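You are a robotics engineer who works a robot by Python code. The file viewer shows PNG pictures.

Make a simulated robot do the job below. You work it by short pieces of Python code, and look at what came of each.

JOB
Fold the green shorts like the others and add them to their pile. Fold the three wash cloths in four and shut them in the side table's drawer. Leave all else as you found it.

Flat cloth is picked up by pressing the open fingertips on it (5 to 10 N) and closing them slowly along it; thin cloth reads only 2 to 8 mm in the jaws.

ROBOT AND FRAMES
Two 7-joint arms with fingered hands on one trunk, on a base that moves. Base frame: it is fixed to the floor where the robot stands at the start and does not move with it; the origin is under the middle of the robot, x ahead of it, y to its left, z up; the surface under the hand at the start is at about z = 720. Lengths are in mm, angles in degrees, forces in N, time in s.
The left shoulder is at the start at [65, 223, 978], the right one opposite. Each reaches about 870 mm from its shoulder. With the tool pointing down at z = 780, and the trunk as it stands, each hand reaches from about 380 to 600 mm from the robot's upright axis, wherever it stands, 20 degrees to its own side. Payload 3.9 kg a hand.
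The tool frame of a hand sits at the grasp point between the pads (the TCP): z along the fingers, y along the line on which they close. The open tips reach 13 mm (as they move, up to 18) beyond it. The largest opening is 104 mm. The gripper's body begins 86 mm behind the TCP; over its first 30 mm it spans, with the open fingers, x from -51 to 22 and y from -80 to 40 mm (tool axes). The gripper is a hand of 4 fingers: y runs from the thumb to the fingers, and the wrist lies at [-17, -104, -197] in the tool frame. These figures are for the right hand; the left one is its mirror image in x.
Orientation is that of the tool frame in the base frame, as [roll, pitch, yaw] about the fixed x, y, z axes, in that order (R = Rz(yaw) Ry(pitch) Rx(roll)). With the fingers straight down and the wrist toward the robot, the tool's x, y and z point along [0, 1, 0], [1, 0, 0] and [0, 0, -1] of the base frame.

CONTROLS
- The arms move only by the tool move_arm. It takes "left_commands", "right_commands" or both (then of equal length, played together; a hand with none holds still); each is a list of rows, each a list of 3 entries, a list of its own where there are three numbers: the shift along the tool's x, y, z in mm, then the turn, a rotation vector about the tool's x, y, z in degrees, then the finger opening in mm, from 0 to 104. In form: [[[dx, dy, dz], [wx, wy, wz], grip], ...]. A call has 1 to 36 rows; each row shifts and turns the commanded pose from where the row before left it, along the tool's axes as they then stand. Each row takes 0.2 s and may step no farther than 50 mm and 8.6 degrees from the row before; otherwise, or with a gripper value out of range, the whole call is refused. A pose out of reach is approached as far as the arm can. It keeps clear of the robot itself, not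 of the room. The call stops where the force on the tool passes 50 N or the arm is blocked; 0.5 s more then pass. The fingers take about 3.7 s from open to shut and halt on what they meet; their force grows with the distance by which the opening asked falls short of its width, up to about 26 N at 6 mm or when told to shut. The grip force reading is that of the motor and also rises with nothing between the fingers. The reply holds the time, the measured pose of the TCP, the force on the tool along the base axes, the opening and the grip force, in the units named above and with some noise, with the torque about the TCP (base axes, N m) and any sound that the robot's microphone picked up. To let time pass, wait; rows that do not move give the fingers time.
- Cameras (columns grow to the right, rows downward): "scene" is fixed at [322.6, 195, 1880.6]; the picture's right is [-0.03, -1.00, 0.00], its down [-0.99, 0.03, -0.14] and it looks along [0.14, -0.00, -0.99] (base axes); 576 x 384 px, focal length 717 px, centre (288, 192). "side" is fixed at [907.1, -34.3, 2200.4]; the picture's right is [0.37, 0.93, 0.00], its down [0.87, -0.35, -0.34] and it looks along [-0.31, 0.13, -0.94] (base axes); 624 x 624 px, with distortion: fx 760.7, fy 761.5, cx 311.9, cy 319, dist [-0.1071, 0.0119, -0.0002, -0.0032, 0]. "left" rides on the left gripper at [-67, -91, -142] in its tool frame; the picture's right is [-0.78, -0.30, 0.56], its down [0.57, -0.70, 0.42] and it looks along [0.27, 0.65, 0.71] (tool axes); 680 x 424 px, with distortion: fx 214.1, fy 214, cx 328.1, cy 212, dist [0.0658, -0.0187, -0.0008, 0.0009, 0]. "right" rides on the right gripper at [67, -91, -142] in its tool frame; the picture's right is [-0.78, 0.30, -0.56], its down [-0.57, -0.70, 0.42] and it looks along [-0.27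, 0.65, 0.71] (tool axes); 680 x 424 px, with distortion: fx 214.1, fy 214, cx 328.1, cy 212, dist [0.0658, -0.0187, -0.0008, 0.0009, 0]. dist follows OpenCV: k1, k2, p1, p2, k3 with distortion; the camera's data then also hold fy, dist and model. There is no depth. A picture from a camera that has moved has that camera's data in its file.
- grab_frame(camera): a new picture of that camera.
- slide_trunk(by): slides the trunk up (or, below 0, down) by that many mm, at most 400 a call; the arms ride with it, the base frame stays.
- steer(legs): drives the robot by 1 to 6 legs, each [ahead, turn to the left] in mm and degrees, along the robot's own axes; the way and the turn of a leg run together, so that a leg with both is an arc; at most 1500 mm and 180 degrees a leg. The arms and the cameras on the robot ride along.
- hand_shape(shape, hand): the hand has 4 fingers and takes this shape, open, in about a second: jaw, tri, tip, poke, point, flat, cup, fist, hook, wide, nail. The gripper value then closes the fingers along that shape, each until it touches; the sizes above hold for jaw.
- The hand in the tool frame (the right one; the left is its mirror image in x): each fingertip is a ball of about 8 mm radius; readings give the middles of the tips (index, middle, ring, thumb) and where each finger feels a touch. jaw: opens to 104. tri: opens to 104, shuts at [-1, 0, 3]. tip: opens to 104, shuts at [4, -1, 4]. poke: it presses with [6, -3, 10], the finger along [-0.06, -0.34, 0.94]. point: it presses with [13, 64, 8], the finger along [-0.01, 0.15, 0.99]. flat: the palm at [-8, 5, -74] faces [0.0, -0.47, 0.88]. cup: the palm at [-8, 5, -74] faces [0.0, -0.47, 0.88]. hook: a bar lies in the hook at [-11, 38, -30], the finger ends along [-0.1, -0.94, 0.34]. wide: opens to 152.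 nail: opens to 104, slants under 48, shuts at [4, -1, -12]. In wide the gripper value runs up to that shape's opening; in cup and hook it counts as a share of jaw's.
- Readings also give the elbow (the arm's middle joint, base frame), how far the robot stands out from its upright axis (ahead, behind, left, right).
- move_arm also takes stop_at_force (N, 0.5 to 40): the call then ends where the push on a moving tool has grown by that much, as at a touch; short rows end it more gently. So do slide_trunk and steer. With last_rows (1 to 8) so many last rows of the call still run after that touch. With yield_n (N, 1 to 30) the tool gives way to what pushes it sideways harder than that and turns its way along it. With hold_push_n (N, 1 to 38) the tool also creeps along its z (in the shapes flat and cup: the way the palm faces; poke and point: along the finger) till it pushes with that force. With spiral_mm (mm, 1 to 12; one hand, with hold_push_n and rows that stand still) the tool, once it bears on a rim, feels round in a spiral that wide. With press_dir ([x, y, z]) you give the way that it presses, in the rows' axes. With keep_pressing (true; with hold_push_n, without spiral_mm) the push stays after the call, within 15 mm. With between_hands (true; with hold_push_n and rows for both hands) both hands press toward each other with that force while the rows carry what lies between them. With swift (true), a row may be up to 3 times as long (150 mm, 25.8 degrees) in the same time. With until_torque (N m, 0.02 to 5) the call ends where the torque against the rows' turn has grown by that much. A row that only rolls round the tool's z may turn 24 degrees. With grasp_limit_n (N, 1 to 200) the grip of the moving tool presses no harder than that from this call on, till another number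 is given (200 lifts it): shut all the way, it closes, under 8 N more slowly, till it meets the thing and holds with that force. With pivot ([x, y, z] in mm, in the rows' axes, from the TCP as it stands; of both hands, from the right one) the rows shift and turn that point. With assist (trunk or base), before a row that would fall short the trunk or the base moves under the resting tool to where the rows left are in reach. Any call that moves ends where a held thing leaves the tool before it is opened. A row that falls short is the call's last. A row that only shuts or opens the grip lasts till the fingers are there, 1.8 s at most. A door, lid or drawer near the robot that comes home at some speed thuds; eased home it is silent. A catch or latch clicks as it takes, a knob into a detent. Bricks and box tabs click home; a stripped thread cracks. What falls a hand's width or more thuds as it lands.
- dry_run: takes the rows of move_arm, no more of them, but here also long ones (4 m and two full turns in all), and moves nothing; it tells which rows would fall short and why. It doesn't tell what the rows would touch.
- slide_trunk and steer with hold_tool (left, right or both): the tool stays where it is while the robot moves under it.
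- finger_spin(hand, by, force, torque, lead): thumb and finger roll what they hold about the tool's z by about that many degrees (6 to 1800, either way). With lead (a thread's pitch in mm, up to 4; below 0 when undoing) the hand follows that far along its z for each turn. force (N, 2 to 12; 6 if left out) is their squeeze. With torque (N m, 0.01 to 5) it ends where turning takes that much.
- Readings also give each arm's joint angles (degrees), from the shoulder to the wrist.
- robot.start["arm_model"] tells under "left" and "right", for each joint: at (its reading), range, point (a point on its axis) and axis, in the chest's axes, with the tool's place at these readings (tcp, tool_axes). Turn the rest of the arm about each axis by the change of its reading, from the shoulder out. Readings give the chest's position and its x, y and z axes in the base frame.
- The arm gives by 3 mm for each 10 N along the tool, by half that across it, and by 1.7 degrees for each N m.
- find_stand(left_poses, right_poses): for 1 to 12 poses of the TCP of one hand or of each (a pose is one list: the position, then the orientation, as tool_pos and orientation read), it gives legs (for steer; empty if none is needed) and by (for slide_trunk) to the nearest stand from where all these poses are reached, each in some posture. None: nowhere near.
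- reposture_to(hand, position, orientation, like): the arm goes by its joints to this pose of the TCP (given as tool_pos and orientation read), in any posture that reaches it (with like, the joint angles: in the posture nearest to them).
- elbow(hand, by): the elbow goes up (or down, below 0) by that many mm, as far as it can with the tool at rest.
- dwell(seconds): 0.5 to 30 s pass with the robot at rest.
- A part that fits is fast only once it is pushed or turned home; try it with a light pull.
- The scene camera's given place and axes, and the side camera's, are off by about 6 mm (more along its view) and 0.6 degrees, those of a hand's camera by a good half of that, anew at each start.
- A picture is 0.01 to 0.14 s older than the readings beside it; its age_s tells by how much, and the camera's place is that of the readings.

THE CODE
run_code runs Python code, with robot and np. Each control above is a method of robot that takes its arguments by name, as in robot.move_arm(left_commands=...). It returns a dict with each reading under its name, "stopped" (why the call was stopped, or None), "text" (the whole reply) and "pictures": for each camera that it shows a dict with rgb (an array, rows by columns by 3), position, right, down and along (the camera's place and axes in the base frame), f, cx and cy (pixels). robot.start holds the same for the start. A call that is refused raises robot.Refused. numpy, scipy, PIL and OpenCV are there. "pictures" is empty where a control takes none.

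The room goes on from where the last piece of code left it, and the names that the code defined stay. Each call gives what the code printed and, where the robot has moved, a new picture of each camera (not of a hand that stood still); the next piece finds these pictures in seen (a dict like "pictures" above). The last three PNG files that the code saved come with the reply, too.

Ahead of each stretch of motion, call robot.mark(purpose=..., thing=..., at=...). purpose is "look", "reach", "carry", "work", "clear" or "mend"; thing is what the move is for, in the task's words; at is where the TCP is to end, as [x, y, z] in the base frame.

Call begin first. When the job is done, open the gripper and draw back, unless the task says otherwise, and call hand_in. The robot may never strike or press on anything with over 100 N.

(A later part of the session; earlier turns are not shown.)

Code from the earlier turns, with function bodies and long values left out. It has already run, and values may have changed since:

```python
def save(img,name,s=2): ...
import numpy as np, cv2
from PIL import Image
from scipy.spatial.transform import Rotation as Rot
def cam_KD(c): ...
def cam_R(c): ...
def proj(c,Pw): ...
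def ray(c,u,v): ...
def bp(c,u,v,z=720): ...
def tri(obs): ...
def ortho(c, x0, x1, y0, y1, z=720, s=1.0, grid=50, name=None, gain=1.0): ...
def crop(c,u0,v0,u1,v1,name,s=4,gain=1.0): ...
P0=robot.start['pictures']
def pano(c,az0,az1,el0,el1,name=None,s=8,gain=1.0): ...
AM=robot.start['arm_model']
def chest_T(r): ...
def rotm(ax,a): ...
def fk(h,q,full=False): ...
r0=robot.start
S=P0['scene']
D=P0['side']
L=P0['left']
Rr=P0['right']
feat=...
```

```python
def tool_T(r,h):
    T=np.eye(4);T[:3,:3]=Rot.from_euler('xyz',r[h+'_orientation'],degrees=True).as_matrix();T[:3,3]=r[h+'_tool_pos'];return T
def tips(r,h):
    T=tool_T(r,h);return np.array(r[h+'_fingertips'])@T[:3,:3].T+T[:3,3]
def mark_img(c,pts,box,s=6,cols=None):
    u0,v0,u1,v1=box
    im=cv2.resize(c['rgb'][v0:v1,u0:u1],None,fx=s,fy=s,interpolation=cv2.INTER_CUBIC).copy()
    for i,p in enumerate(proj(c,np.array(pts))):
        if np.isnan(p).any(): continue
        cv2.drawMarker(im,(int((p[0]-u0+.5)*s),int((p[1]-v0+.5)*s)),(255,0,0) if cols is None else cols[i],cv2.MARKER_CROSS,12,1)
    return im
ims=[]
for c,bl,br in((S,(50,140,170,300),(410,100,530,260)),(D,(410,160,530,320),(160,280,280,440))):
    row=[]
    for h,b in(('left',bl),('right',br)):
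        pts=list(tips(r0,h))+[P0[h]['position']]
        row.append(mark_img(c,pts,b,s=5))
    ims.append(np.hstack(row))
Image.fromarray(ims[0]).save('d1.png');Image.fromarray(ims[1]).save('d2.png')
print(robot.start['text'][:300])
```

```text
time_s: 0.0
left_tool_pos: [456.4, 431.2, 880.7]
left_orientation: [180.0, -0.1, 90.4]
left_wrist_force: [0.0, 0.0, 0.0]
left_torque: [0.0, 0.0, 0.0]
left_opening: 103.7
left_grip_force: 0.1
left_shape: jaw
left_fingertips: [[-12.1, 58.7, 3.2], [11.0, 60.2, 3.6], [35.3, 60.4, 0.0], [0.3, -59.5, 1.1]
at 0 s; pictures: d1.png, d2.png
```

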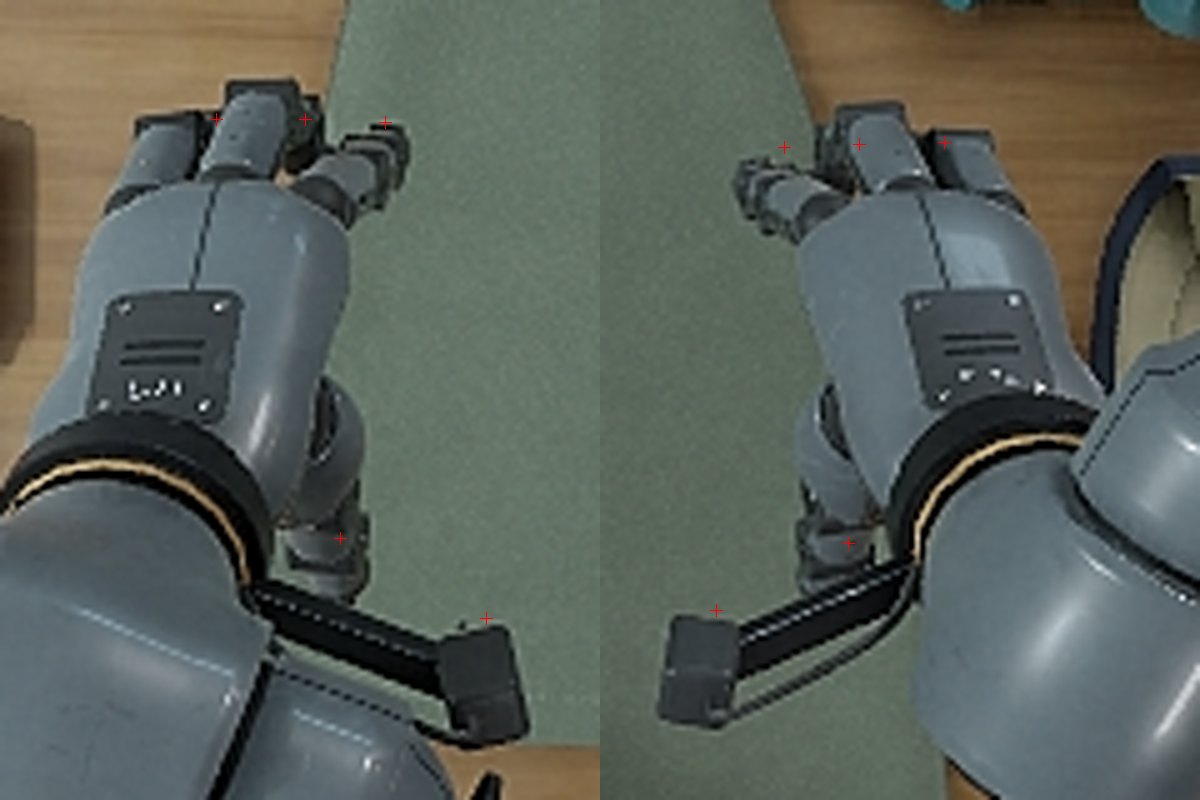

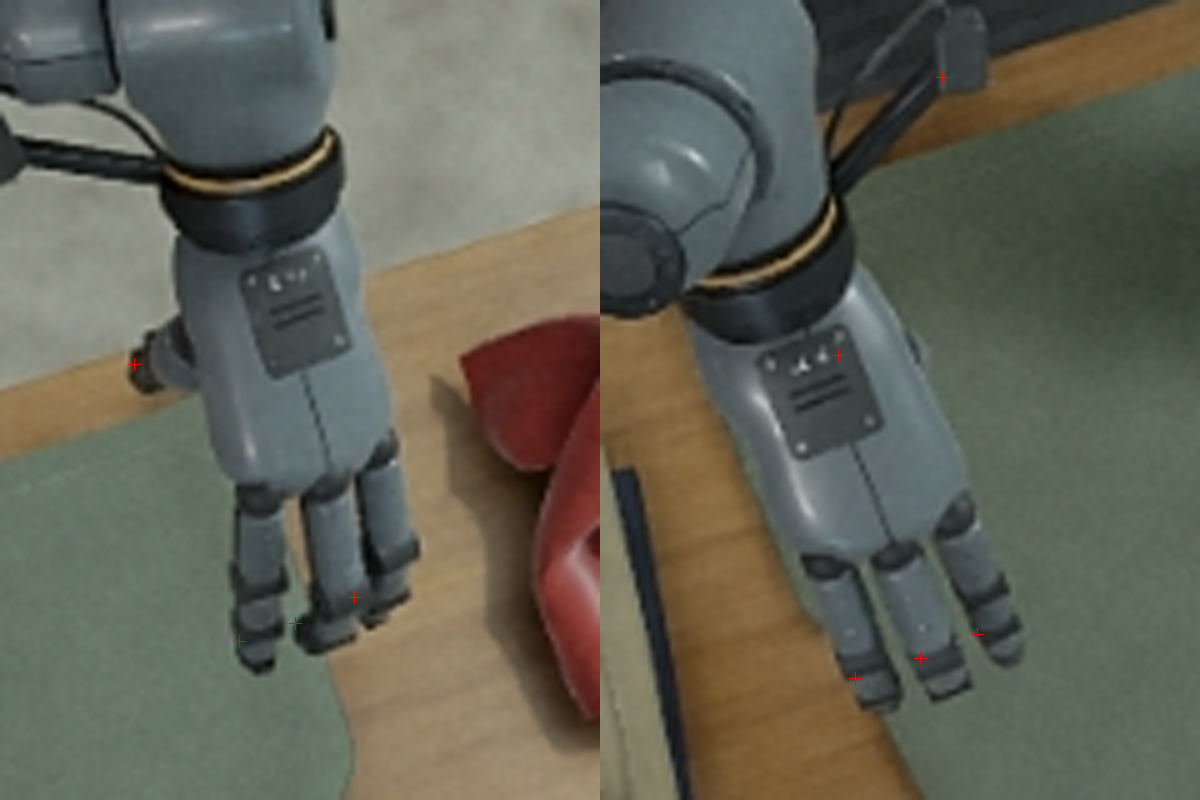

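```python
import copy
T0=chest_T(r0)
AM0=copy.deepcopy(robot.start['arm_model']);AM=copy.deepcopy(AM0)
for h in AM:
    R0=T0[:3,:3];t0=T0[:3,3]-np.array([0,0,979.4])
    AM[h]['point']=np.array(AM0[h]['point'])@R0.T+t0
    AM[h]['axis']=np.array(AM0[h]['axis'])@R0.T
    AM[h]['tcp']=R0@np.array(AM0[h]['tcp'])+t0
    AM[h]['tool_axes']=np.array(AM0[h]['tool_axes'])@R0.T
    P,R=fk(h,r0[h+'_joint angles']);print(h,T0[:3,:3]@P+T0[:3,3],r0[h+'_tool_pos'],Rot.from_matrix(T0[:3,:3]@R).as_euler('xyz',degrees=True),r0[h+'_orientation'])
def Rdown(az,tx=0,ty=0):
    # tool y points to azimuth az; then tilt about tool x (tx) and tool y (ty)
    a=np.radians(az);y=np.array([np.cos(a),np.sin(a),0]);z=np.array([0,0,-1.]);x=np.cross(y,z)
    return np.stack([x,y,z],1)@rotm([1,0,0],np.radians(tx))@rotm([0,1,0],np.radians(ty))
def pose(p,R):
    T=np.eye(4);T[:3,:3]=R;T[:3,3]=p;return T
def rel_row(A,B,g):
    d=A[:3,:3].T@(B[:3,3]-A[:3,3]);w=Rot.from_matrix(A[:3,:3].T@B[:3,:3]).as_rotvec(degrees=True)
    return [[float(x) for x in d],[float(x) for x in w],float(g)]
def rows_of(T,Ts,gs):
    out=[]
    if np.isscalar(gs): gs=[gs]*len(Ts)
    for B,g in zip(Ts,gs): out.append(rel_row(T,B,g));T=B
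    return out
cur=robot.start
print(Rdown(0))
for h,p,az in [('left',(780,0,738),-45),('left',(780,0,738),0),('left',(720,-40,738),-45),('left',(790,360,738),0),('right',(345,-100,738),60),('right',(370,490,738),80),('left',(345,-100,738),-80),('right',(780,0,738),20)]:
    r=robot.dry_run(**{h+'_commands':[rel_row(tool_T(cur,h),pose(p,Rdown(az)),50)]})
    print(h,p,az,r['text'])
print(r.keys())
```

```text
left [456.4 431.  878.7] [456.4, 431.2, 880.7] [180.   -0.3  90.4] [180.0, -0.1, 90.4]
right [502.9 -58.3 839.9] [503.1, -58.7, 842.6] [179.3   0.3  89.9] [179.3, 0.3, 89.9]
[[ 0.  1.  0.]
 [ 1.  0.  0.]
 [ 0.  0. -1.]]
left (780, 0, 738) -45 every row is in reach
left fingertips at the last pose, as now bent (base frame): [[813.0, -51.0, 733.0], [830.0, -35.0, 732.0], [847.0, -18.0, 736.0], [738.0, 42.0, 736.0]]
left (780, 0, 738) 0 every row is in reach
left fingertips at the last pose, as now bent (base frame): [[839.0, -13.0, 734.0], [840.0, 10.0, 733.0], [840.0, 34.0, 737.0], [720.0, -1.0, 736.0]]
left (720, -40, 738) -45 every row is in reach
left fingertips at the last pose, as now bent (base frame): [[753.0, -91.0, 733.0], [770.0, -75.0, 732.0], [787.0, -58.0, 736.0], [678.0, 2.0, 735.0]]
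left (790, 360, 738) 0 every row is in reach
left fingertips at the last pose, as now bent (base frame): [[849.0, 347.0, 734.0], [850.0, 370.0, 733.0], [850.0, 394.0, 737.0], [730.0, 359.0, 736.0]]
right (345, -100, 738) 60 right hand would fall short: row 1 (row 1: joint 7 at its end (1 is at the shoulder); short by 16.0 mm and 5.0 degrees; another posture of the arm reaches the last pose; with assist the robot looks for a place from which the rows are in reach)
right fingertips at the last pose, as now bent (base frame): [[363.0, -44.0, 734.0], [384.0, -55.0, 733.0], [404.0, -68.0, 737.0], [314.0, -153.0, 736.0]]
right (370, 490, 738) 80 right hand would fall short: row 1 (row 1: the arm would meet the robot's body; short by 88.0 mm and 13.0 degrees; no clear posture reaches the last pose from here; with assist the robot looks for a place from which the rows are in reach)
right fingertips at the last pose, as now bent (base frame): [[368.0, 549.0, 734.0], [391.0, 546.0, 733.0], [414.0, 540.0, 737.0], [359.0, 429.0, 736.0]]
left (345, -100, 738) -80 left hand would fall short: row 1 (row 1: joint 1, 4 at its end (1 is at the shoulder); short by 407.0 mm and 59.0 degrees; another posture of the arm reaches the last pose; with assist the robot looks for a place from which the rows are in reach)
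left fingertips at the last pose, as now bent (base frame): [[344.0, -161.0, 733.0], [366.0, -158.0, 732.0], [390.0, -154.0, 736.0], [335.0, -42.0, 735.0]]
right (780, 0, 738) 20 right hand would fall short: row 1 (row 1: joint 7 at its end (1 is at the shoulder); short by 11.0 mm and 1.0 degrees; another posture of the arm reaches the last pose; with assist the robot looks for a place from which the rows are in reach)
right fingertips at the last pose, as now bent (base frame): [[831.0, 30.0, 734.0], [840.0, 8.0, 733.0], [847.0, -15.0, 737.0], [723.0, -22.0, 736.0]]
dict_keys(['stopped', 'text', 'right hand would fall short', 'right fingertips at the last pose, as now bent (base frame)', 'pictures'])
at 0 s; pictures: scene, side
```

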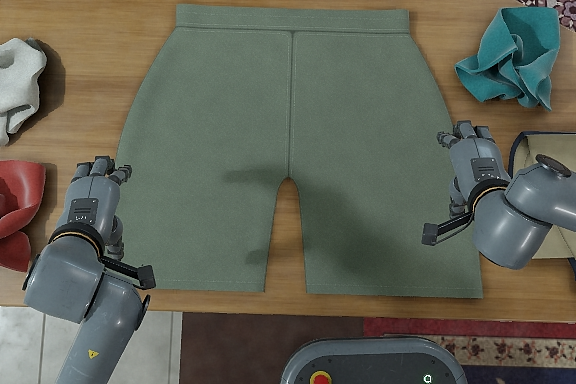

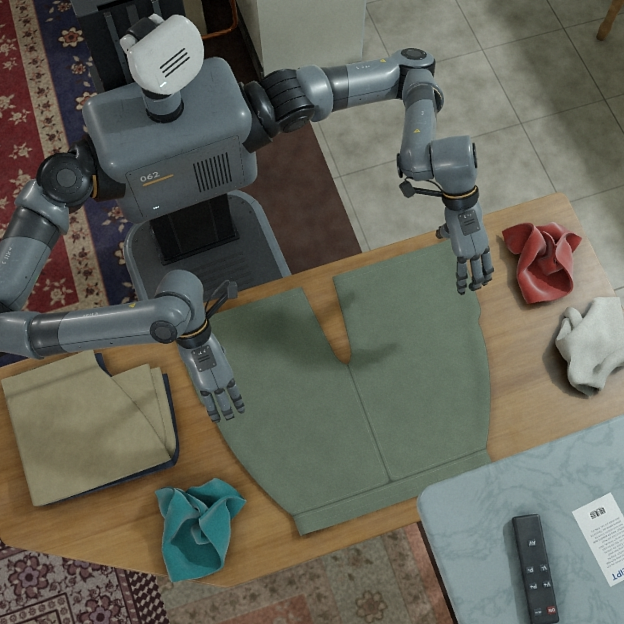

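```python
def plane_of(c,uvs):
    ds=np.array([ray(c,u,v) for u,v in uvs]);n=np.linalg.svd(ds)[2][-1];return n,n@np.array(c['position'])
crop(L,90,0,340,220,'e_l.png',s=5)
crop(D,400,400,624,624,'e_d.png',s=5)
def base_T(x,y,th):
    T=np.eye(4);T[:3,:3]=rotm([0,0,1],np.radians(th));T[:2,3]=x,y;return T
def cur_base(r=None):
    r=r or cur;return base_T(*r['robot x, y, heading'])
def dry(h,Ts,base=None,g=0,Tstart=None):
    M=np.eye(4) if base is None else cur_base()@np.linalg.inv(base_T(*base))
    r=robot.dry_run(**{h+'_commands':rows_of(tool_T(cur,h),[M@T for T in Ts],g)})
    t=r['text'].split('\n')[0]
    return 'ok' if 'every row' in t else t
def arc(d,th,b=(0,0,0)):
    a=np.radians(th)
    dx,dy=(d,0) if abs(a)<1e-9 else (d*np.sin(a)/a,d*(1-np.cos(a))/a)
    T=base_T(*b)@base_T(dx,dy,th);return (T[0,3],T[1,3],b[2]+th)
for d,th in [(0,0),(0,10),(0,20),(50,15),(50,25),(100,25),(100,35)]:
    b=arc(d,th)
    Rl=rotm([0,1,0],np.radians(-20))@Rdown(-45)
    a=dry('left',[pose((785,355,745),Rl)],b)
    c=dry('right',[pose((350,-90,740),Rdown(40)),pose((360,200,900),Rdown(45)),pose((375,490,745),Rdown(55))],b)
    print(d,th,'L',a[:150],'| R',c[:230])
```

```text
0 0 L ok | R right hand would fall short: row 3 (row 3: the arm would meet the robot's body; short by 106.0 mm and 3.0 degrees; no clear posture reaches the last pose from here; with assist the robot looks for a place from which the rows are i
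0 10 L left hand would fall short: row 1 (row 1: the arm is stretched; short by 8.0 mm and 1.0 degrees; the last pose is in reach with the trunk moved by -10 | R right hand would fall short: row 1, 2, 3 (row 1: joint 4 at its end (1 is at the shoulder); short by 62.0 mm and 9.0 degrees; no clear posture reaches the last pose from here; it does with the tool turned by [15.0, 0.0, 0.0] degre
0 20 L left hand would fall short: row 1 (row 1: the arm is stretched; short by 50.0 mm and 6.0 degrees; no clear posture reaches the last pose from here; it | R right hand would fall short: row 1, 2 (row 1: joint 4 at its end (1 is at the shoulder); short by 119.0 mm and 9.0 degrees; another posture of the arm reaches the last pose; with assist the robot looks for a place from which the r
50 15 L ok | R right hand would fall short: row 1, 2 (row 1: joint 4 at its end (1 is at the shoulder); short by 140.0 mm and 12.0 degrees; another posture of the arm reaches the last pose; with assist the robot looks for a place from which the 
50 25 L left hand would fall short: row 1 (row 1: the arm is stretched; short by 16.0 mm and 2.0 degrees; no clear posture reaches the last pose from here; it | R right hand would fall short: row 1, 2 (row 1: joint 4 at its end (1 is at the shoulder); short by 192.0 mm and 9.0 degrees; another posture of the arm reaches the last pose; with assist the robot looks for a place from which the r
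100 25 L ok | R right hand would fall short: row 1, 2 (row 1: joint 4 at its end (1 is at the shoulder); short by 231.0 mm and 10.0 degrees; another posture of the arm reaches the last pose; with assist the robot looks for a place from which the 
100 35 L left hand would fall short: row 1 (row 1: the arm is stretched; short by 8.0 mm and 1.0 degrees; the last pose is in reach with the trunk moved by -10 | R right hand would fall short: row 1, 2 (row 1: joint 4 at its end (1 is at the shoulder); short by 282.0 mm and 4.0 degrees; another posture of the arm reaches the last pose; with assist the robot looks for a place from which the r
at 0 s; pictures: scene, side, e_l.png, e_d.png
```

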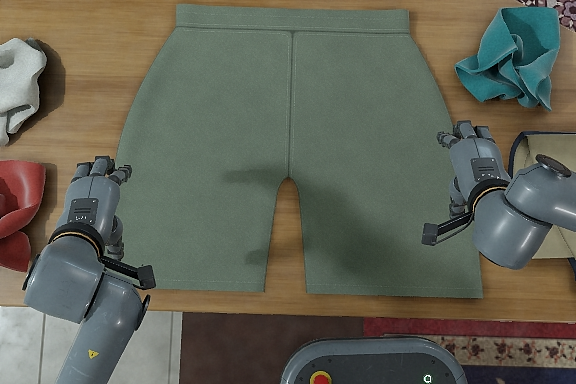

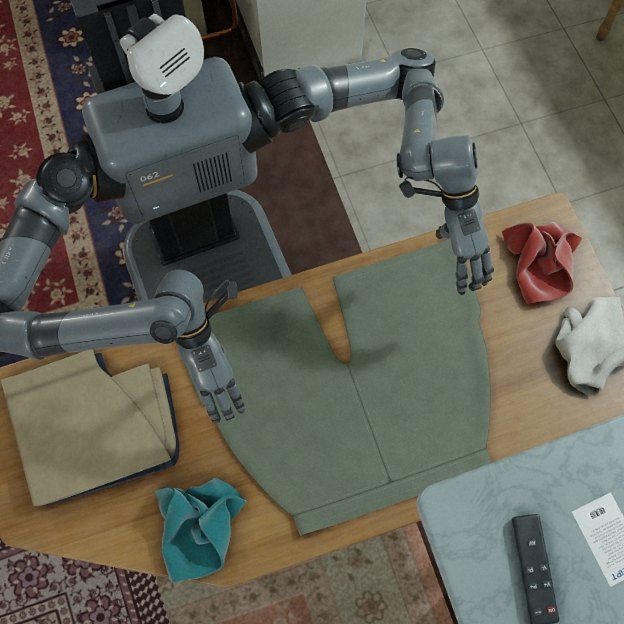

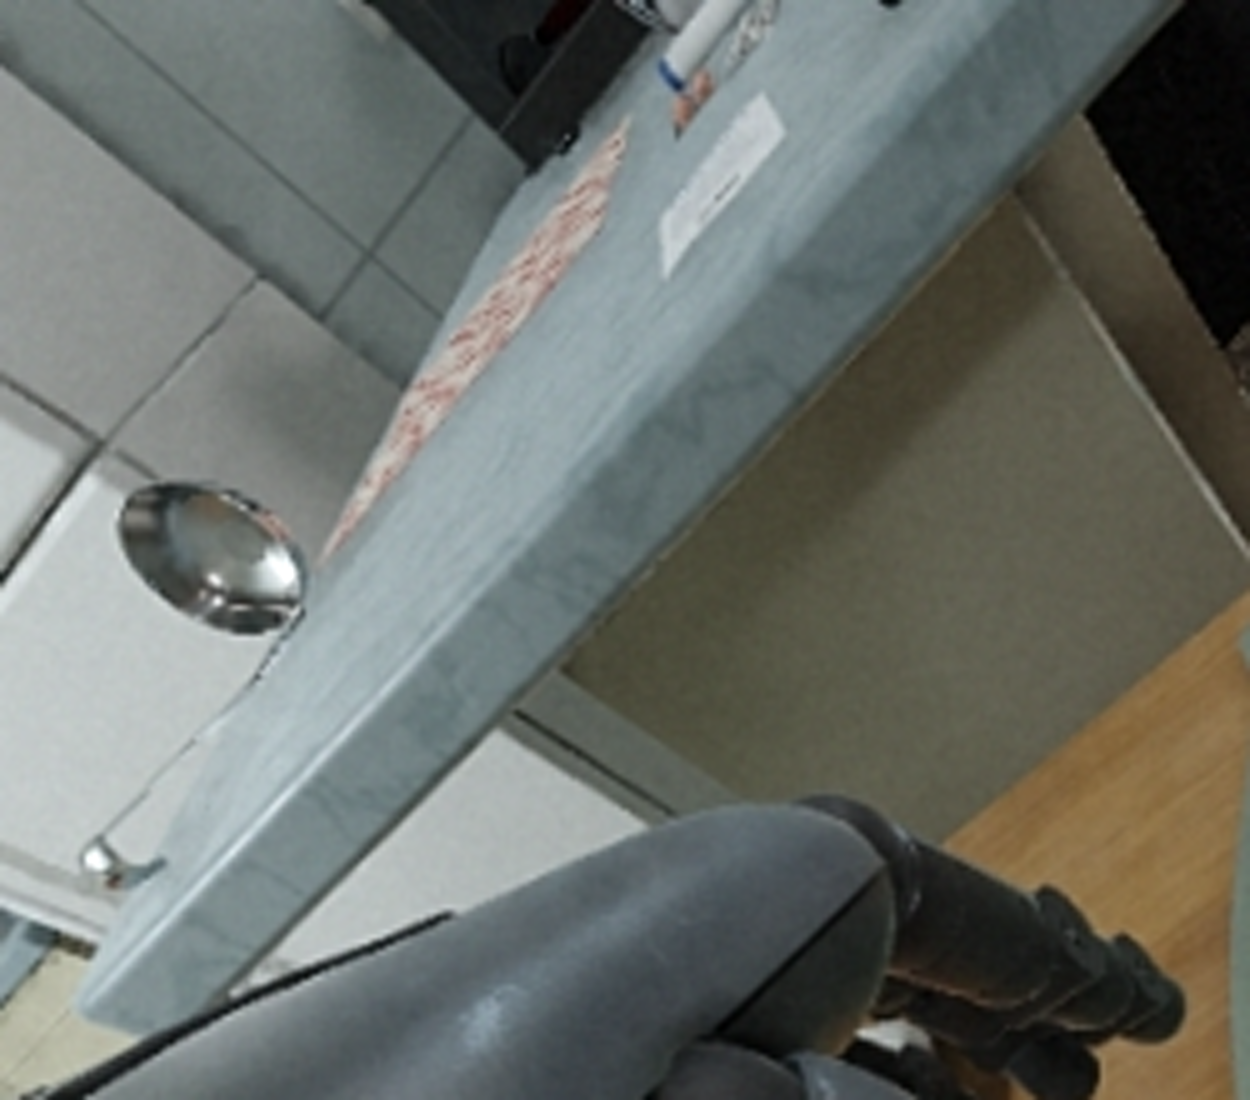

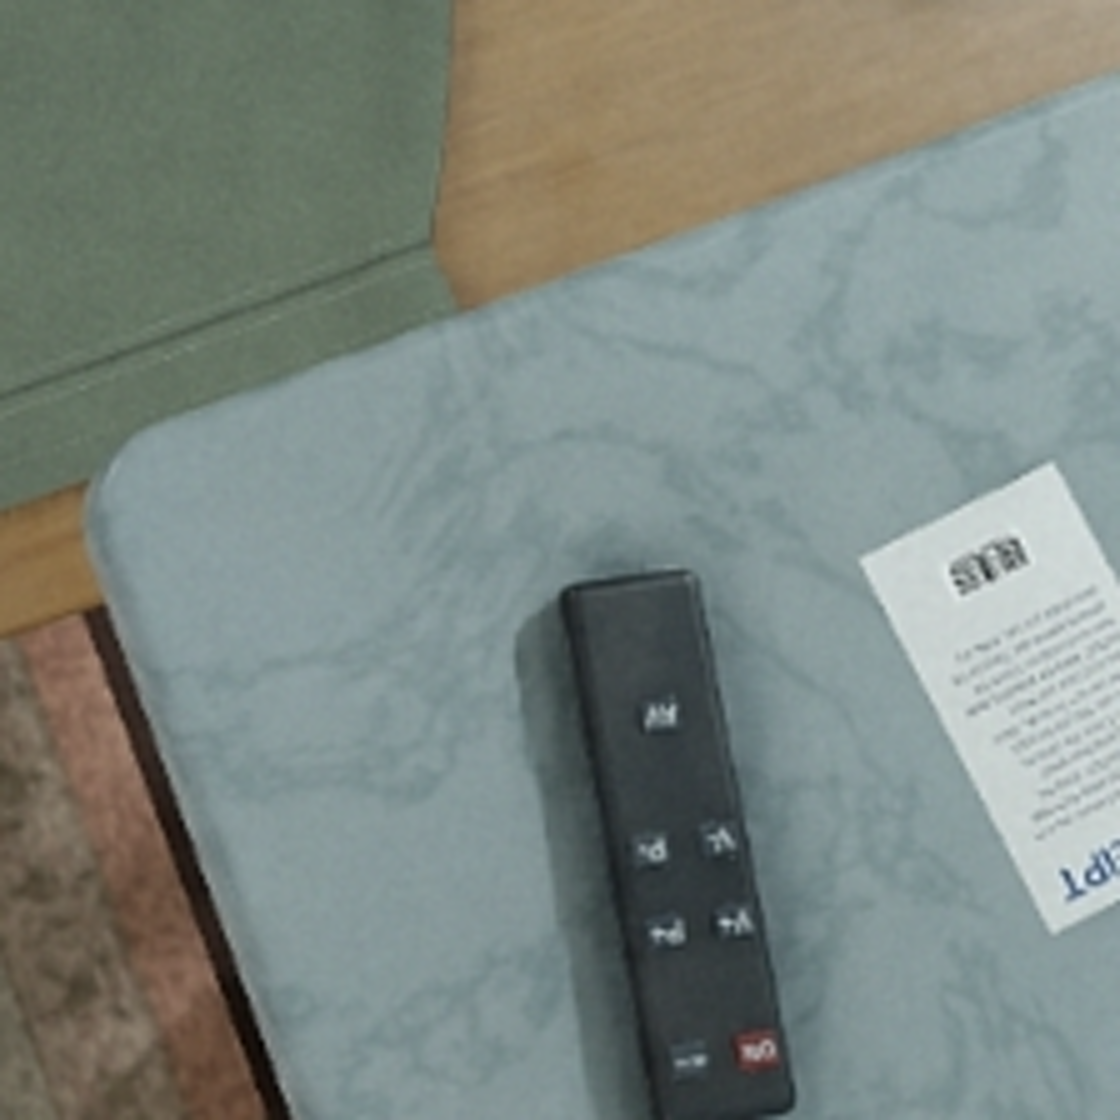

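```python
n1,d1=plane_of(L,[(90+u/5,v/5) for u,v in [(125,975),(450,620),(770,275),(1020,10)]])
n1b,d1b=plane_of(L,[(90+u/5,v/5) for u,v in [(225,1000),(560,660),(850,350),(1170,10)]])
n2,d2=plane_of(D,[(400+u/5,400+v/5) for u,v in [(160,425),(460,313),(800,195),(1115,77)]])
for y in (200,400,600):
    for nn,dd in((n1,d1),(n1b,d1b)):
        A=np.array([nn,n2,[0,1,0]]);print(np.linalg.solve(A,[dd,d2,y]),end=' ')
    print()
MY=np.diag([1,-1,1,1.]);MX=np.diag([-1,1,1,1.])
def drym(Ts,base=None,g=0):
    B=cur_base() if base is None else base_T(*base)
    Ms=[cur_base()@MY@np.linalg.inv(B)@T@MX for T in Ts]
    r=robot.dry_run(left_commands=rows_of(tool_T(cur,'left'),Ms,g));t=r['text'].split('\n')[0]
    return 'ok' if 'every row' in t else t[27:]
for p,az in [((345,-95,738),45),((345,-95,738),70),((345,-95,738),10)]:
    print(p,az,drym([pose(p,Rdown(az))])[:200])
for d,th in [(0,0),(0,10),(30,15),(50,15),(60,20),(100,25)]:
    b=arc(d,th)
    for az in (45,80):
        c=drym([pose((370,280,900),Rdown(az)),pose((375,490,745),Rdown(az))],b)
        print(d,th,az,'| R',c[:160])
```

```text
[832.9 200.  941.8] [831.  200.  913.9] 
[845.2 400.  943.7] [843.1 400.  913.6] 
[857.4 600.  945.6] [855.1 600.  913.4] 
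(345, -95, 738) 45  row 1 (row 1: joint 4 at its end (1 is at the shoulder); short by 269.0 mm and 32.0 degrees; another posture of the arm reaches the last pose; with assist the robot looks for a place from which the r
(345, -95, 738) 70  row 1 (row 1: joint 1, 4 at its end (1 is at the shoulder); short by 232.0 mm and 42.0 degrees; another posture of the arm reaches the last pose; with assist the robot looks for a place from which th
(345, -95, 738) 10  row 1 (row 1: joint 4 at its end (1 is at the shoulder); short by 284.0 mm and 7.0 degrees; another posture of the arm reaches the last pose; with assist the robot looks for a place from which the ro
0 0 45 | R  row 1, 2 (row 1: joint 1, 4 at its end (1 is at the shoulder); short by 550.0 mm and 34.0 degrees; no clear posture reaches the last pose from here; with assis
0 0 80 | R  row 1, 2 (row 1: joint 1, 4 at its end (1 is at the shoulder); short by 490.0 mm and 55.0 degrees; no clear posture reaches the last pose from here; with assis
0 10 45 | R  row 1, 2 (row 1: joint 1, 4 at its end (1 is at the shoulder); short by 434.0 mm and 24.0 degrees; no clear posture reaches the last pose from here; it does wi
0 10 80 | R  row 1, 2 (row 1: joint 2 at its end (1 is at the shoulder); short by 189.0 mm and 20.0 degrees; no clear posture reaches the last pose from here; it does with 
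30 15 45 | R  row 1, 2 (row 1: joint 1, 4 at its end (1 is at the shoulder); short by 435.0 mm and 21.0 degrees; no clear posture reaches the last pose from here; it does wi
30 15 80 | R  row 1, 2 (row 1: the arm would meet the other arm; short by 162.0 mm and 17.0 degrees; no clear posture reaches the last pose from here; it does with the tool 
50 15 45 | R  row 1, 2 (row 1: joint 1, 4 at its end (1 is at the shoulder); short by 458.0 mm and 22.0 degrees; no clear posture reaches the last pose from here; it does wi
50 15 80 | R  row 1, 2 (row 1: joint 1, 4 at its end (1 is at the shoulder); short by 404.0 mm and 42.0 degrees; no clear posture reaches the last pose from here; it does wi
60 20 45 | R  row 1, 2 (row 1: joint 1, 4 at its end (1 is at the shoulder); short by 425.0 mm and 19.0 degrees; no clear posture reaches the last pose from here; it does wi
60 20 80 | R  row 1, 2 (row 1: joint 1, 4 at its end (1 is at the shoulder); short by 377.0 mm and 39.0 degrees; another posture of the arm reaches the last pose; with assis
100 25 45 | R  row 1, 2 (row 1: joint 1, 4 at its end (1 is at the shoulder); short by 420.0 mm and 16.0 degrees; another posture of the arm reaches the last pose; with assis
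100 25 80 | R  row 1, 2 (row 1: joint 1, 4 at its end (1 is at the shoulder); short by 397.0 mm and 39.0 degrees; another posture of the arm reaches the last pose; with assis
at 0 s; pictures: scene, side
```

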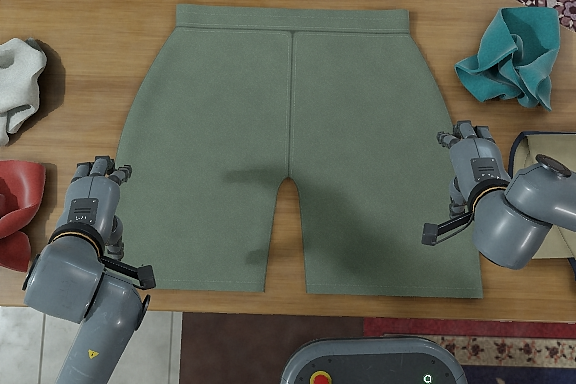

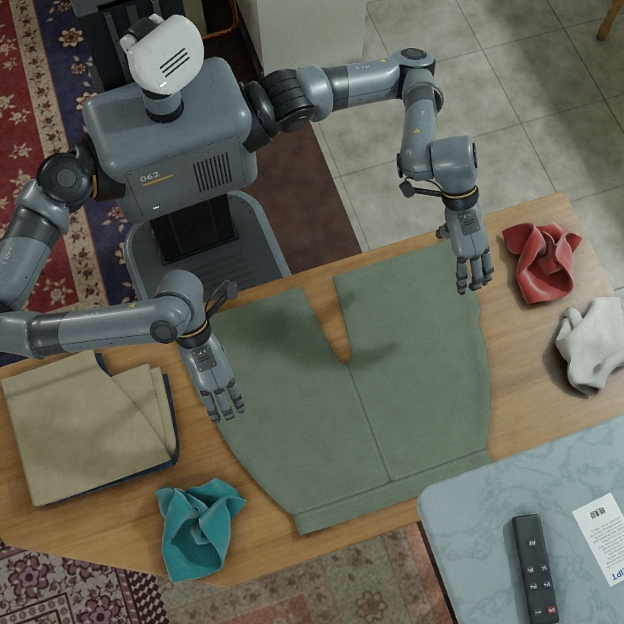

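```python
from scipy.optimize import least_squares
LIM=np.array(AM['left']['range'])
def jac(h,q):
    P,R,pts,axs=fk(h,q,True)
    J=np.zeros((6,7));J[:3]=np.cross(axs,P-pts).T;J[3:]=axs.T*200
    return P,R,J,pts
def ik(h,T,q0,it=60,qn=None,kn=0.0):
    q=np.array(q0,float)
    for i in range(it):
        P,R,J,pts=jac(h,q)
        e=np.r_[T[:3,3]-P,200*Rot.from_matrix(T[:3,:3]@R.T).as_rotvec()]
        if np.linalg.norm(e)<0.05 and kn==0: break
        Ji=J.T@np.linalg.inv(J@J.T+25*np.eye(6))
        dq=np.degrees(Ji@e)
        if kn: dq+=(np.eye(7)-Ji@J)@((qn-q)*kn)
        m=np.abs(dq).max()
        if m>15: dq*=15/m
        q=np.clip(q+dq,LIM[:,0],LIM[:,1])
    P,R,J,pts=jac(h,q)
    e=np.r_[T[:3,3]-P,200*Rot.from_matrix(T[:3,:3]@R.T).as_rotvec()]
    return q,np.linalg.norm(e),pts
def chestB(base=(0,0,0),dz=0,lean=0):
    T=base_T(*base)@pose((0,0,0),rotm([1,0,0],np.radians(-lean)))@pose((0,0,979.4+dz),np.eye(3));return T
def enum(h,T,C,n=40,seed=0):
    rg=np.random.default_rng(seed);Tc=np.linalg.inv(C)@T;out=[]
    for i in range(n):
        q0=rg.uniform(LIM[:,0],LIM[:,1])*0.8
        q,e,pts=ik(h,Tc,q0)
        if e<0.5:
            mg=np.minimum(q-LIM[:,0],LIM[:,1]-q).min()
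            out.append((mg,q,pts[3]+[0,0,979]))
    out.sort(key=lambda x:-x[0]);return out
for h,p,az in [('right',(345,-95,738),45),('right',(400,-200,738),0),('right',(500,-100,738),30),('right',(440,320,738),45)]:
    o=enum(h,pose(p,Rdown(az)),chestB(lean=1.1),n=60)
    print(h,p,az,len(o))
    for sg in(-1,1):
        oo=[x for x in o if np.sign(x[1][5])==sg]
        for x in oo[:4]: print('  ',round(x[0]),x[1],x[2])
for z in (850,900,950,1000,1050): print(z,bp(D,135,222,z),bp(D,250,187,z),bp(D,185,152,z))
for z in (200,250,300): print(z,'base',bp(S,375,337,z),bp(S,290,360,z),bp(S,460,365,z),bp(D,262,200,z),bp(D,128,235,z),bp(D,163,264,z),bp(D,238,239,z))
```

```text
right (345, -95, 738) 45 6
   2 [   6.1   73.2  -12.6  142.4 -112.    62.  -167.9] [ 118.6 -496.8  890.9]
   0 [  -5.3   35.7   -0.9  143.3 -127.    89.   172. ] [  72.3 -391.6  740. ]
   0 [   2.1   64.5   -8.5  142.4 -115.    68.8 -172. ] [ 107.4 -481.7  849.2]
   0 [   2.1   64.6   -8.5  142.4 -115.    68.7 -172. ] [ 107.5 -481.9  849.7]
right (400, -200, 738) 0 6
   3 [   3.5   95.2   -7.4  140.9 -121.4   61.6 -118.2] [ 104.6 -510.8 1001. ]
   3 [  -4.4   79.4    2.   140.9 -126.1   71.7 -128.1] [  87.8 -508.   922.9]
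   1 [  -8.1   47.3    9.   142.6 -139.2   89.3 -149.9] [  61.  -439.   782.4]
   1 [ 111.   105.  -121.8  143.4 -125.8   50.6 -106.5] [ 128.5 -490.5 1086.7]
right (500, -100, 738) 30 29
   14 [ 13.6  19.1 -19.1 130.4  24.6 -95.3   9.4] [ 169.9 -303.8  714.7]
   14 [  11.9    0.5  -13.7  128.    11.7 -101.5   -5.4] [ 159.  -214.7  699.1]
   12 [ 16.6  34.8 -24.2 132.   33.8 -87.4  20.7] [ 181.8 -371.8  751.5]
   11 [ 19.   42.6 -27.4 132.8  37.7 -82.7  26.1] [ 188.5 -401.4  777.5]
   27 [  99.3   78.7 -107.4  117.3 -103.3   32.5 -141.3] [ 252.5 -440.6 1087.4]
   14 [  35.4   65.6  -33.6  117.1 -116.9   63.7 -158.4] [ 220.6 -462.9  895.6]
   8 [  13.3    9.7    3.4  120.7 -152.8   98.1  164.1] [ 169.5 -268.9  706.2]
   5 [  24.1   50.4  -18.2  117.3 -125.6   76.  -167.4] [ 205.1 -429.7  818.5]
right (440, 320, 738) 45 24
   30 [ 97.6   7.  -90.4  90.6  55.7 -54.3  74.9] [ 367.2 -128.3 1009.8]
   30 [ 96.7   6.9 -89.8  90.6  55.2 -54.9  74.3] [ 367.6 -129.1 1005.8]
   29 [ 115.2    6.2 -104.    91.5   65.5  -39.2   85.6] [ 343.4 -101.5 1087. ]
   28 [ 86.9   5.  -82.4  89.6  48.9 -62.5  67.9] [ 366.7 -134.6  958.3]
   27 [ 114.3    4.2  -99.7   69.4  -90.1   39.2 -127.1] [ 341.5  -93.  1080.7]
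   27 [  89.1    3.7  -72.7   70.9 -120.2   60.2 -134.2] [ 365.2 -124.9  972.4]
   25 [ 122.2    2.4 -108.6   69.5  -78.    31.9 -128.3] [ 322.8  -76.4 1107.7]
   22 [ 130.2   -0.5 -118.    70.4  -61.9   24.1 -133.3] [ 299.1  -57.2 1130. ]
850 [ 140.7 -103.7  850. ] [153.3 135.4 850. ] [ 25.7  39.8 850. ]
900 [ 169.1 -101.1  900. ] [181.2 129.1 900. ] [ 58.3  37.1 900. ]
950 [197.5 -98.6 950. ] [209.1 122.9 950. ] [ 90.9  34.3 950. ]
1000 [ 225.8  -96.  1000. ] [ 237.   116.6 1000. ] [ 123.6   31.6 1000. ]
1050 [ 254.2  -93.4 1050. ] [ 264.9  110.3 1050. ] [ 156.2   28.9 1050. ]
200 base [225.2  -2.8 200. ] [178.6 194.2 200. ] [ 157.2 -194.6  200. ] [-155.1  234.9  200. ] [-195.4 -168.8  200. ] [ -68.5 -102.   200. ] [-61.7 125.2 200. ]
250 base [228.1   3.1 250. ] [182.9 194.2 250. ] [ 162.1 -183.   250. ] [-128.5  228.2  250. ] [-167.9 -165.4  250. ] [ -44.2 -100.3  250. ] [-37.5 121.2 250. ]
300 base [231.   9. 300.] [187.2 194.2 300. ] [ 167.1 -171.4  300. ] [-102.   221.4  300. ] [-140.3 -162.1  300. ] [-19.8 -98.7 300. ] [-13.3 117.2 300. ]
at 0 s; pictures: none, as the robot has not moved
```

```python
from scipy.interpolate import PchipInterpolator
from scipy.spatial.transform import RotationSpline, Slerp
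def path_fn(T,wps):
    Ts=[T]+list(wps)
    ps=np.array([A[:3,3] for A in Ts]);Rs=Rot.from_matrix([A[:3,:3] for A in Ts])
    seg=[max(np.linalg.norm(ps[i+1]-ps[i]),np.degrees((Rs[i].inv()*Rs[i+1]).magnitude())*5.5,1e-3) for i in range(len(ps)-1)]
    s=np.r_[0,np.cumsum(seg)];s/=s[-1]
    fp=PchipInterpolator(s,ps);fr=Slerp(s,Rs)
    return (lambda u:pose(fp(np.clip(u,0,1)),fr(np.clip(u,0,1)).as_matrix()))
def ease(n,k=2):
    w=np.ones(n)
    if n>=5:
        w[0]=w[-1]=0.45;w[1]=w[-2]=0.8
    elif n>=3: w[0]=w[-1]=0.7
    return np.cumsum(w)/w.sum()
def plan(L=None,R=None,gl=None,gr=None,v=40,w=8.3,nmin=1,n=None,start=None):
    # L,R: lists of poses or functions u->pose ; g: end opening, or function of u
    fs={};gs={'left':gl,'right':gr};T0s={}
    for h,W in(('left',L),('right',R)):
        if W is None: continue
        T0s[h]=(start or {}).get(h,None)
        if T0s[h] is None: T0s[h]=tool_T(cur,h)
        fs[h]=W if callable(W) else path_fn(T0s[h],W)
    for nn in ([n] if n else range(nmin,200)):
        us=ease(nn);out={};ok=True
        for h,f in fs.items():
            g=gs[h] if gs[h] is not None else G[h]
            rows=rows_of(T0s[h],[f(u) for u in us],[g(u) if callable(g) else g for u in us])
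            if not n and (max(np.linalg.norm(r[0]) for r in rows)>v or max(np.linalg.norm(r[1]) for r in rows)>w): ok=False;break
            out[h+'_commands']=rows
        if ok: return out
G={'left':104,'right':104}
def dryp(p):
    n=len(next(iter(p.values())))
    if n>36:
        k=int(np.ceil(n/36));q={}
        for key,rows in p.items():
            T=np.eye(4);Ts=[]
            for r in rows:
                T=T@pose(r[0],Rot.from_rotvec(r[1],degrees=True).as_matrix());Ts.append(T)
            idx=list(range(n-1,-1,-k))[::-1]
            q[key]=rows_of(np.eye(4),[Ts[i] for i in idx],[rows[i][2] for i in idx])
        p=q
    t=robot.dry_run(**p)['text']
    return n,' | '.join(l for l in t.split('\n') if 'fingertips' not in l)
def show(r=None):
    r=r or cur
    print('t',r['time_s'],'stopped',r['stopped'],'base',r.get('robot x, y, heading'),'chest z',r['chest position'][2])
    for h in('left','right'):
        T=tool_T(r,h)
        print(h[0],r[h+'_tool_pos'],'az %.0f'%np.degrees(np.arctan2(T[1,1],T[0,1])),'z',np.round(T[:3,2],2).tolist(),'F',r[h+'_wrist_force'],'open',r[h+'_opening'],'gf',r[h+'_grip_force'],'q',np.round(r[h+'_joint angles']).astype(int).tolist(),'el',np.round(r[h+'_elbow']).astype(int).tolist())
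    known=set(robot.start.keys())
    for k,v in r.items():
        if k not in known: print('  ',k,':',v)
def upd(r):
    global cur
    c=dict(r)
    for k,v in cur.items():
        if k not in c and k in robot.start and k not in('pictures','arm_model'): c[k]=v
    cur=c;return r
def run(p,quiet=False,**kw):
    n=len(next(iter(p.values())));i=0
    while i<n:
        m=min(36,n-i)
        r=robot.move_arm(**{k:v[i:i+m] for k,v in p.items()},**kw);upd(r);i+=m
        for k,v in p.items(): G[k.split('_')[0]]=v[i-1][2]
        if r['stopped']: break
    if not quiet: show()
    return r
for mid in [[(540,300,870,-25),(480,60,850,-65)],[(600,300,870,-25),(560,50,850,-60)]]:
    Lw=[pose(m[:3],Rdown(m[3])) for m in mid]+[pose((365,-90,790),Rdown(-90)),pose((350,-103,740),Rdown(-93))]
    Rw=[pose((560,-330,860),Rdown(40))]
    print(dryp(plan(Lw,Rw,gl=45,gr=45)))
```

```text
(21, 'right hand would fall short: row 14, 15, 16, 17, 18, 19, 20 (row 14: joint 7 at its end (1 is at the shoulder); short by 14.0 mm and 2.0 degrees; another posture of the arm reaches the last pose; with assist the robot looks for a place from which the rows are in reach)')
(24, 'right hand would fall short: row 16, 17, 18, 19, 20, 21, 22, 23, 24 (row 16: joint 7 at its end (1 is at the shoulder); short by 13.0 mm and 2.0 degrees; another posture of the arm reaches the last pose; with assist the robot looks for a place from which the rows are in reach)')
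at 0 s; pictures: scene, side
```

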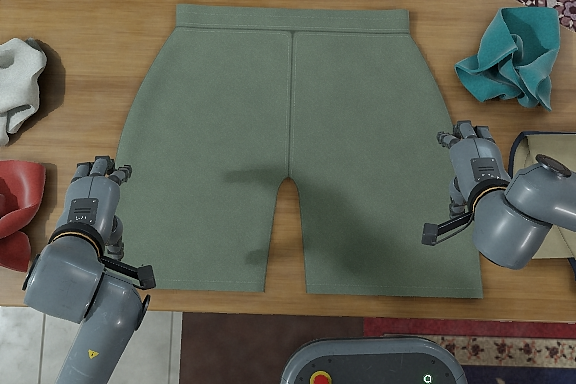

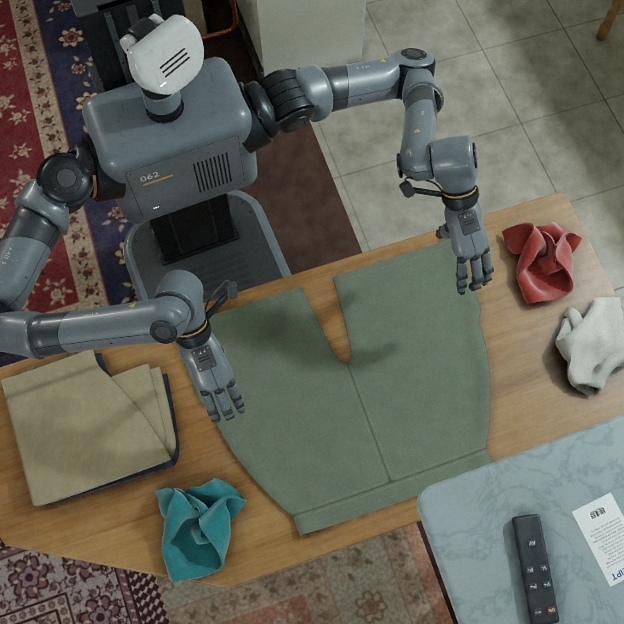

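```python
B1=arc(130,30);print(B1)
Th=np.linalg.inv(base_T(*B1))@pose((735,-40,885),Rdown(85));print(Th[:3,3])
def en(h,T,base=(0,0,0),dz=0,sg=-1,n=50,k=5):
    o=[x for x in enum(h,T,chestB(base,dz,1.0),n=n) if np.sign(x[1][5])==sg]
    for x in o[:k]: print('  ',round(x[0]),x[1],x[2])
    return o
o=en('right',Th,k=8)
print('grip');en('right',pose((770,0,738),Rdown(108)),B1)
print('end');en('right',pose((788,352,742),Rdown(65)),B1)
print('left end');en('left',pose((375,495,742),Rdown(-93)),B1)
print('left mid');en('left',pose((400,190,930),Rdown(-93)),B1)
qa=np.array(cur['right_joint angles']);qb=o[0][1]
for u in np.linspace(0,1,9):
    P,R,pts,_=fk('right',qa+(qb-qa)*u,True);print(P+[0,0,979],pts[3]+[0,0,979])
print('teal top',tri([(S,514.5,35),(D,197,519)]), tri([(S,528,67),(D,196,506)]))
```

```text
(np.float64(124.14085561167835), np.float64(33.26344200885781), 30)
[ 492.4 -368.9  885. ]
   30 [ 97.7 112.1 -91.9 109.5 134.2 -63.1 -45.4] [  95.1 -494.  1084.3]
   29 [ 84.7 112.1 -78.9 109.3 135.4 -62.9 -45.6] [  95.2 -493.6 1085.3]
   28 [-22.1 108.9  29.7 103.3 136.  -64.2 -44.6] [  95.  -494.7 1075. ]
   28 [ 77.8 112.1 -71.9 109.2 136.  -62.8 -45.7] [  95.2 -493.4 1085.8]
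   12 [  17.9   59.7   21.5  109.6   93.5 -102.9  -27.3] [ 166.  -472.3  858.6]
   2 [  23.2   49.    24.9  109.9   84.9 -112.9  -27.4] [ 197.2 -440.   826.5]
   1 [  23.6   48.2   25.1  110.    84.2 -113.7  -27.5] [ 199.5 -437.4  824.7]
   0 [ 110.2    3.9  108.4   90.4  -72.3 -115.  -118.5] [ 362.7 -150.6 1077.7]
grip
   40 [ 34.5  79.5 -30.9  91.1 118.3 -75.  -65.7] [ 186.4 -491.6  951.1]
   26 [ 69.3  88.7 -78.1  89.9 138.1 -63.6 -76. ] [ 202.9 -483.1 1032.9]
   23 [ 76.4  88.7 -87.1  89.4 141.2 -62.3 -78. ] [ 206.9 -479.2 1044.3]
   15 [ 23.4  51.    3.1  91.6  88.5 -99.7 -59.8] [ 200.2 -439.   827.5]
   5 [  25.5   38.7   12.5   91.5   75.9 -110.2  -61.3] [ 219.6 -396.8  793.4]
end
   66 [ 79.4  43.3 -79.   74.2  82.  -44.1  15.9] [ 359.1 -327.7  980.1]
   62 [ 82.9  43.9 -84.5  74.4  85.7 -41.2  16.5] [ 360.3 -325.6  994.8]
   62 [ 83.5  43.9 -85.4  74.4  86.4 -40.7  16.5] [ 360.5 -325.   997.3]
   55 [ 88.   44.  -92.4  74.4  91.5 -36.9  16.6] [ 361.7 -319.7 1015.8]
   46 [ 56.4  23.7 -32.7  70.1  48.8 -68.9   2.1] [ 341.8 -277.6  857.5]
left end
   33 [ 60.8  86.  -61.3 110.5 130.6 -82.2 -88.9] [ 207.6  483.4 1015.2]
   25 [ 87.9  87.1 -93.4 109.7 138.6 -75.3 -95.5] [ 217.7  468.8 1066.6]
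   17 [ 31.6  71.  -23.1 110.6 115.9 -97.9 -79.2] [198.5 479.7 913.5]
   3 [ -60.9  143.6   48.2   96.7  159.9  -71.2 -110.6] [ 227.3  407.5 1123. ]
   0 [  23.7   51.4   -5.9  110.8  102.5 -114.9  -73.5] [202.2 437.3 826.3]
left mid
   15 [108.5  67.9 -70.5 129.  147.3 -62.7 -43.2] [ 280.6  390.  1134.3]
   15 [101.6  66.7 -63.6 129.4 143.3 -65.2 -39.6] [ 291.1  393.3 1112.5]
   14 [ 82.3  58.8 -44.4 130.3 131.1 -75.2 -29.2] [ 321.1  389.5 1036.4]
   3 [129.4  67.5 -91.8 126.7 160.8 -57.2 -55.6] [ 246.7  369.  1194.1]
   0 [ 162.9   50.5 -128.2  118.8 -164.   -57.2  -87.5] [ 168.4  273.8 1283.4]
[502.8 -74.7 838.3] [ 299.9 -419.   978.3]
[430.5  -4.3 869.4] [ 284.6 -433.9 1004.3]
[410.8  43.7 971.7] [ 265.3 -447.3 1027.7]
[ 476.9   33.7 1095.8] [ 242.5 -459.4 1048. ]
[ 596.3  -60.4 1171. ] [ 216.6 -469.8 1064.5]
[ 690.8 -216.2 1151.8] [ 188.2 -478.6 1076.7]
[ 697.4 -360.5 1050. ] [ 158.  -485.7 1084.3]
[ 614.6 -419.9  932. ] [ 126.7 -490.8 1086.9]
[ 492.4 -384.3  878. ] [  95.1 -494.  1084.3]
teal top (array([ 722.6, -179.6,  790.1]), [4.291050625369007, 4.291050625369102]) (array([ 686.8, -192.3,  758. ]), [13.153931758962168, 13.153931758962376])
at 0 s; pictures: none, as the robot has not moved
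```

```python
def eul(T): return [float(x) for x in Rot.from_matrix(T[:3,:3]).as_euler('xyz',degrees=True)]
def lst(p): return [float(x) for x in p]
q,e,pts=ik('right',np.linalg.inv(chest_T(cur))@Th,[30,80,-10,110,112,-84,-32]);print(q,e,pts[3])
robot.mark(purpose='reach',thing='green shorts, waist corner',at=lst(Th[:3,3]))
upd(robot.reposture_to(hand='right',position=lst(Th[:3,3]),orientation=eul(Th),like=lst(q)));show()
Lw=[pose((540,300,870),Rdown(-25)),pose((480,60,850),Rdown(-65)),pose((350,-85,790),Rdown(-93))]
p=plan(Lw,None,gl=44);d=dryp(p);print(d)
if 'every row' in d[1]:
    robot.mark(purpose='reach',thing='green shorts, hem corner',at=[350,-85,790])
    r=run(p);print(r['left_fingertips'])
```

```text
[  2.7  92.3  14.8 106.8 119.9 -75.2 -35.6] 0.009978824396773922 [ 102.8 -511.2   18.3]
t 6.4 stopped None base [2.3, -0.9, 0.1] chest z 982.5
l [455.3, 431.3, 880.0] az 0 z [-0.0, 0.0, -1.0] F [0.1, -0.1, -0.1] open 103.7 gf 0.1 q [-15, 74, 36, 132, 73, -84, 28] el [51, 506, 915]
r [492.3, -368.7, 885.4] az 55 z [0.0, 0.0, -1.0] F [0.4, 0.2, -0.5] open 103.8 gf 0.1 q [2, 91, 15, 107, 119, -75, -35] el [102, -512, 994]
(18, 'every row is in reach')
t 11.1 stopped None base [2.3, -0.9, 0.1] chest z 982.6
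l [352.0, -86.7, 789.7] az -93 z [0.0, 0.0, -1.0] F [0.1, 0.1, -0.1] open 44.3 gf 0.1 q [56, 36, -55, 132, 72, -74, 5] el [330, 328, 872]
r [492.4, -368.6, 885.4] az 55 z [0.0, 0.0, -1.0] F [0.3, 0.3, 0.0] open 103.8 gf 0.1 q [2, 91, 15, 107, 119, -75, -35] el [102, -512, 994]
   left joints allow a turn about the tool's z of : [190.0, -140.0]
[[-9.3, 30.1, 3.8], [11.6, 29.3, 3.6], [32.4, 29.4, -0.2], [0.0, -31.2, 2.7]]
at 11 s; pictures: scene, right, left, side
```

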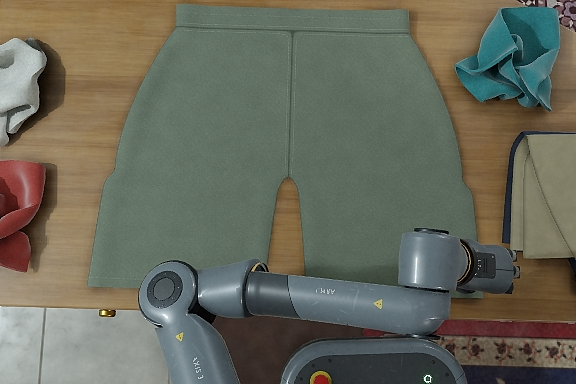

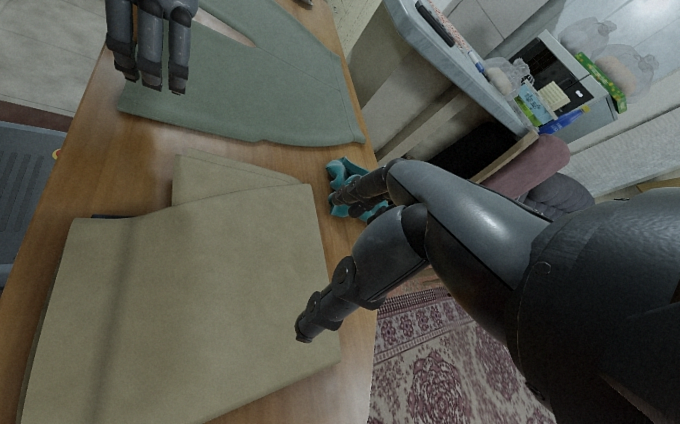

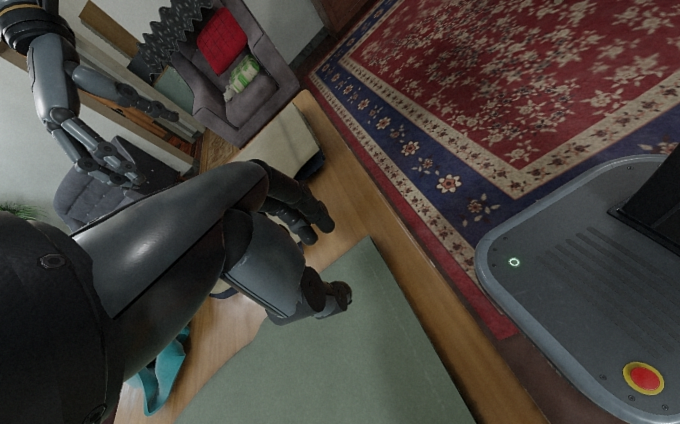

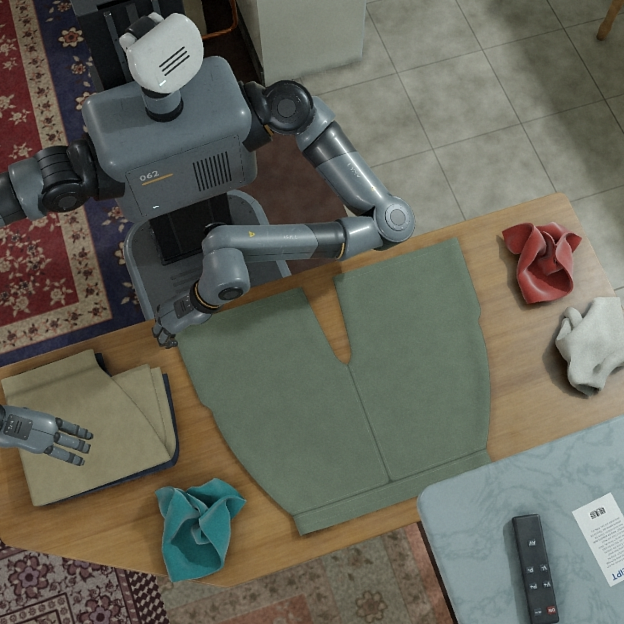

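```python
P1=dict(seen)
crop(seen['scene'],40,270,200,350,'f1.png',s=7)
a=pano(seen['left'],-200,-20,-80,30,None,gain=1.7,s=7)
Image.fromarray(a).save('f2.png')
crop(seen['right'],0,0,340,424,'f3.png',s=3,gain=1.3)
print(bp(seen['right'],57,155,250),bp(seen['left'],643,378,250),[bp(seen['scene'],107,314,z) for z in (600,660)])
print('corner',bp(seen['left'],369.5,235.5,723),bp(seen['right'],116,109,723),tri([(seen['left'],369.5,235.5),(seen['right'],116,109)]))
```

```text
[147.2 118.7 250. ] [145.8 125.3 250. ] [array([300.5, 514.7, 600. ]), array([301.5, 499.7, 660. ])]
corner [ 325.7 -118.3  723. ] [ 327.5 -114.9  723. ] (array([ 326.7, -116.9,  724.8]), [1.269278151236663, 1.2692781512367222])
at 11 s; pictures: f1.png, f2.png, f3.png
```

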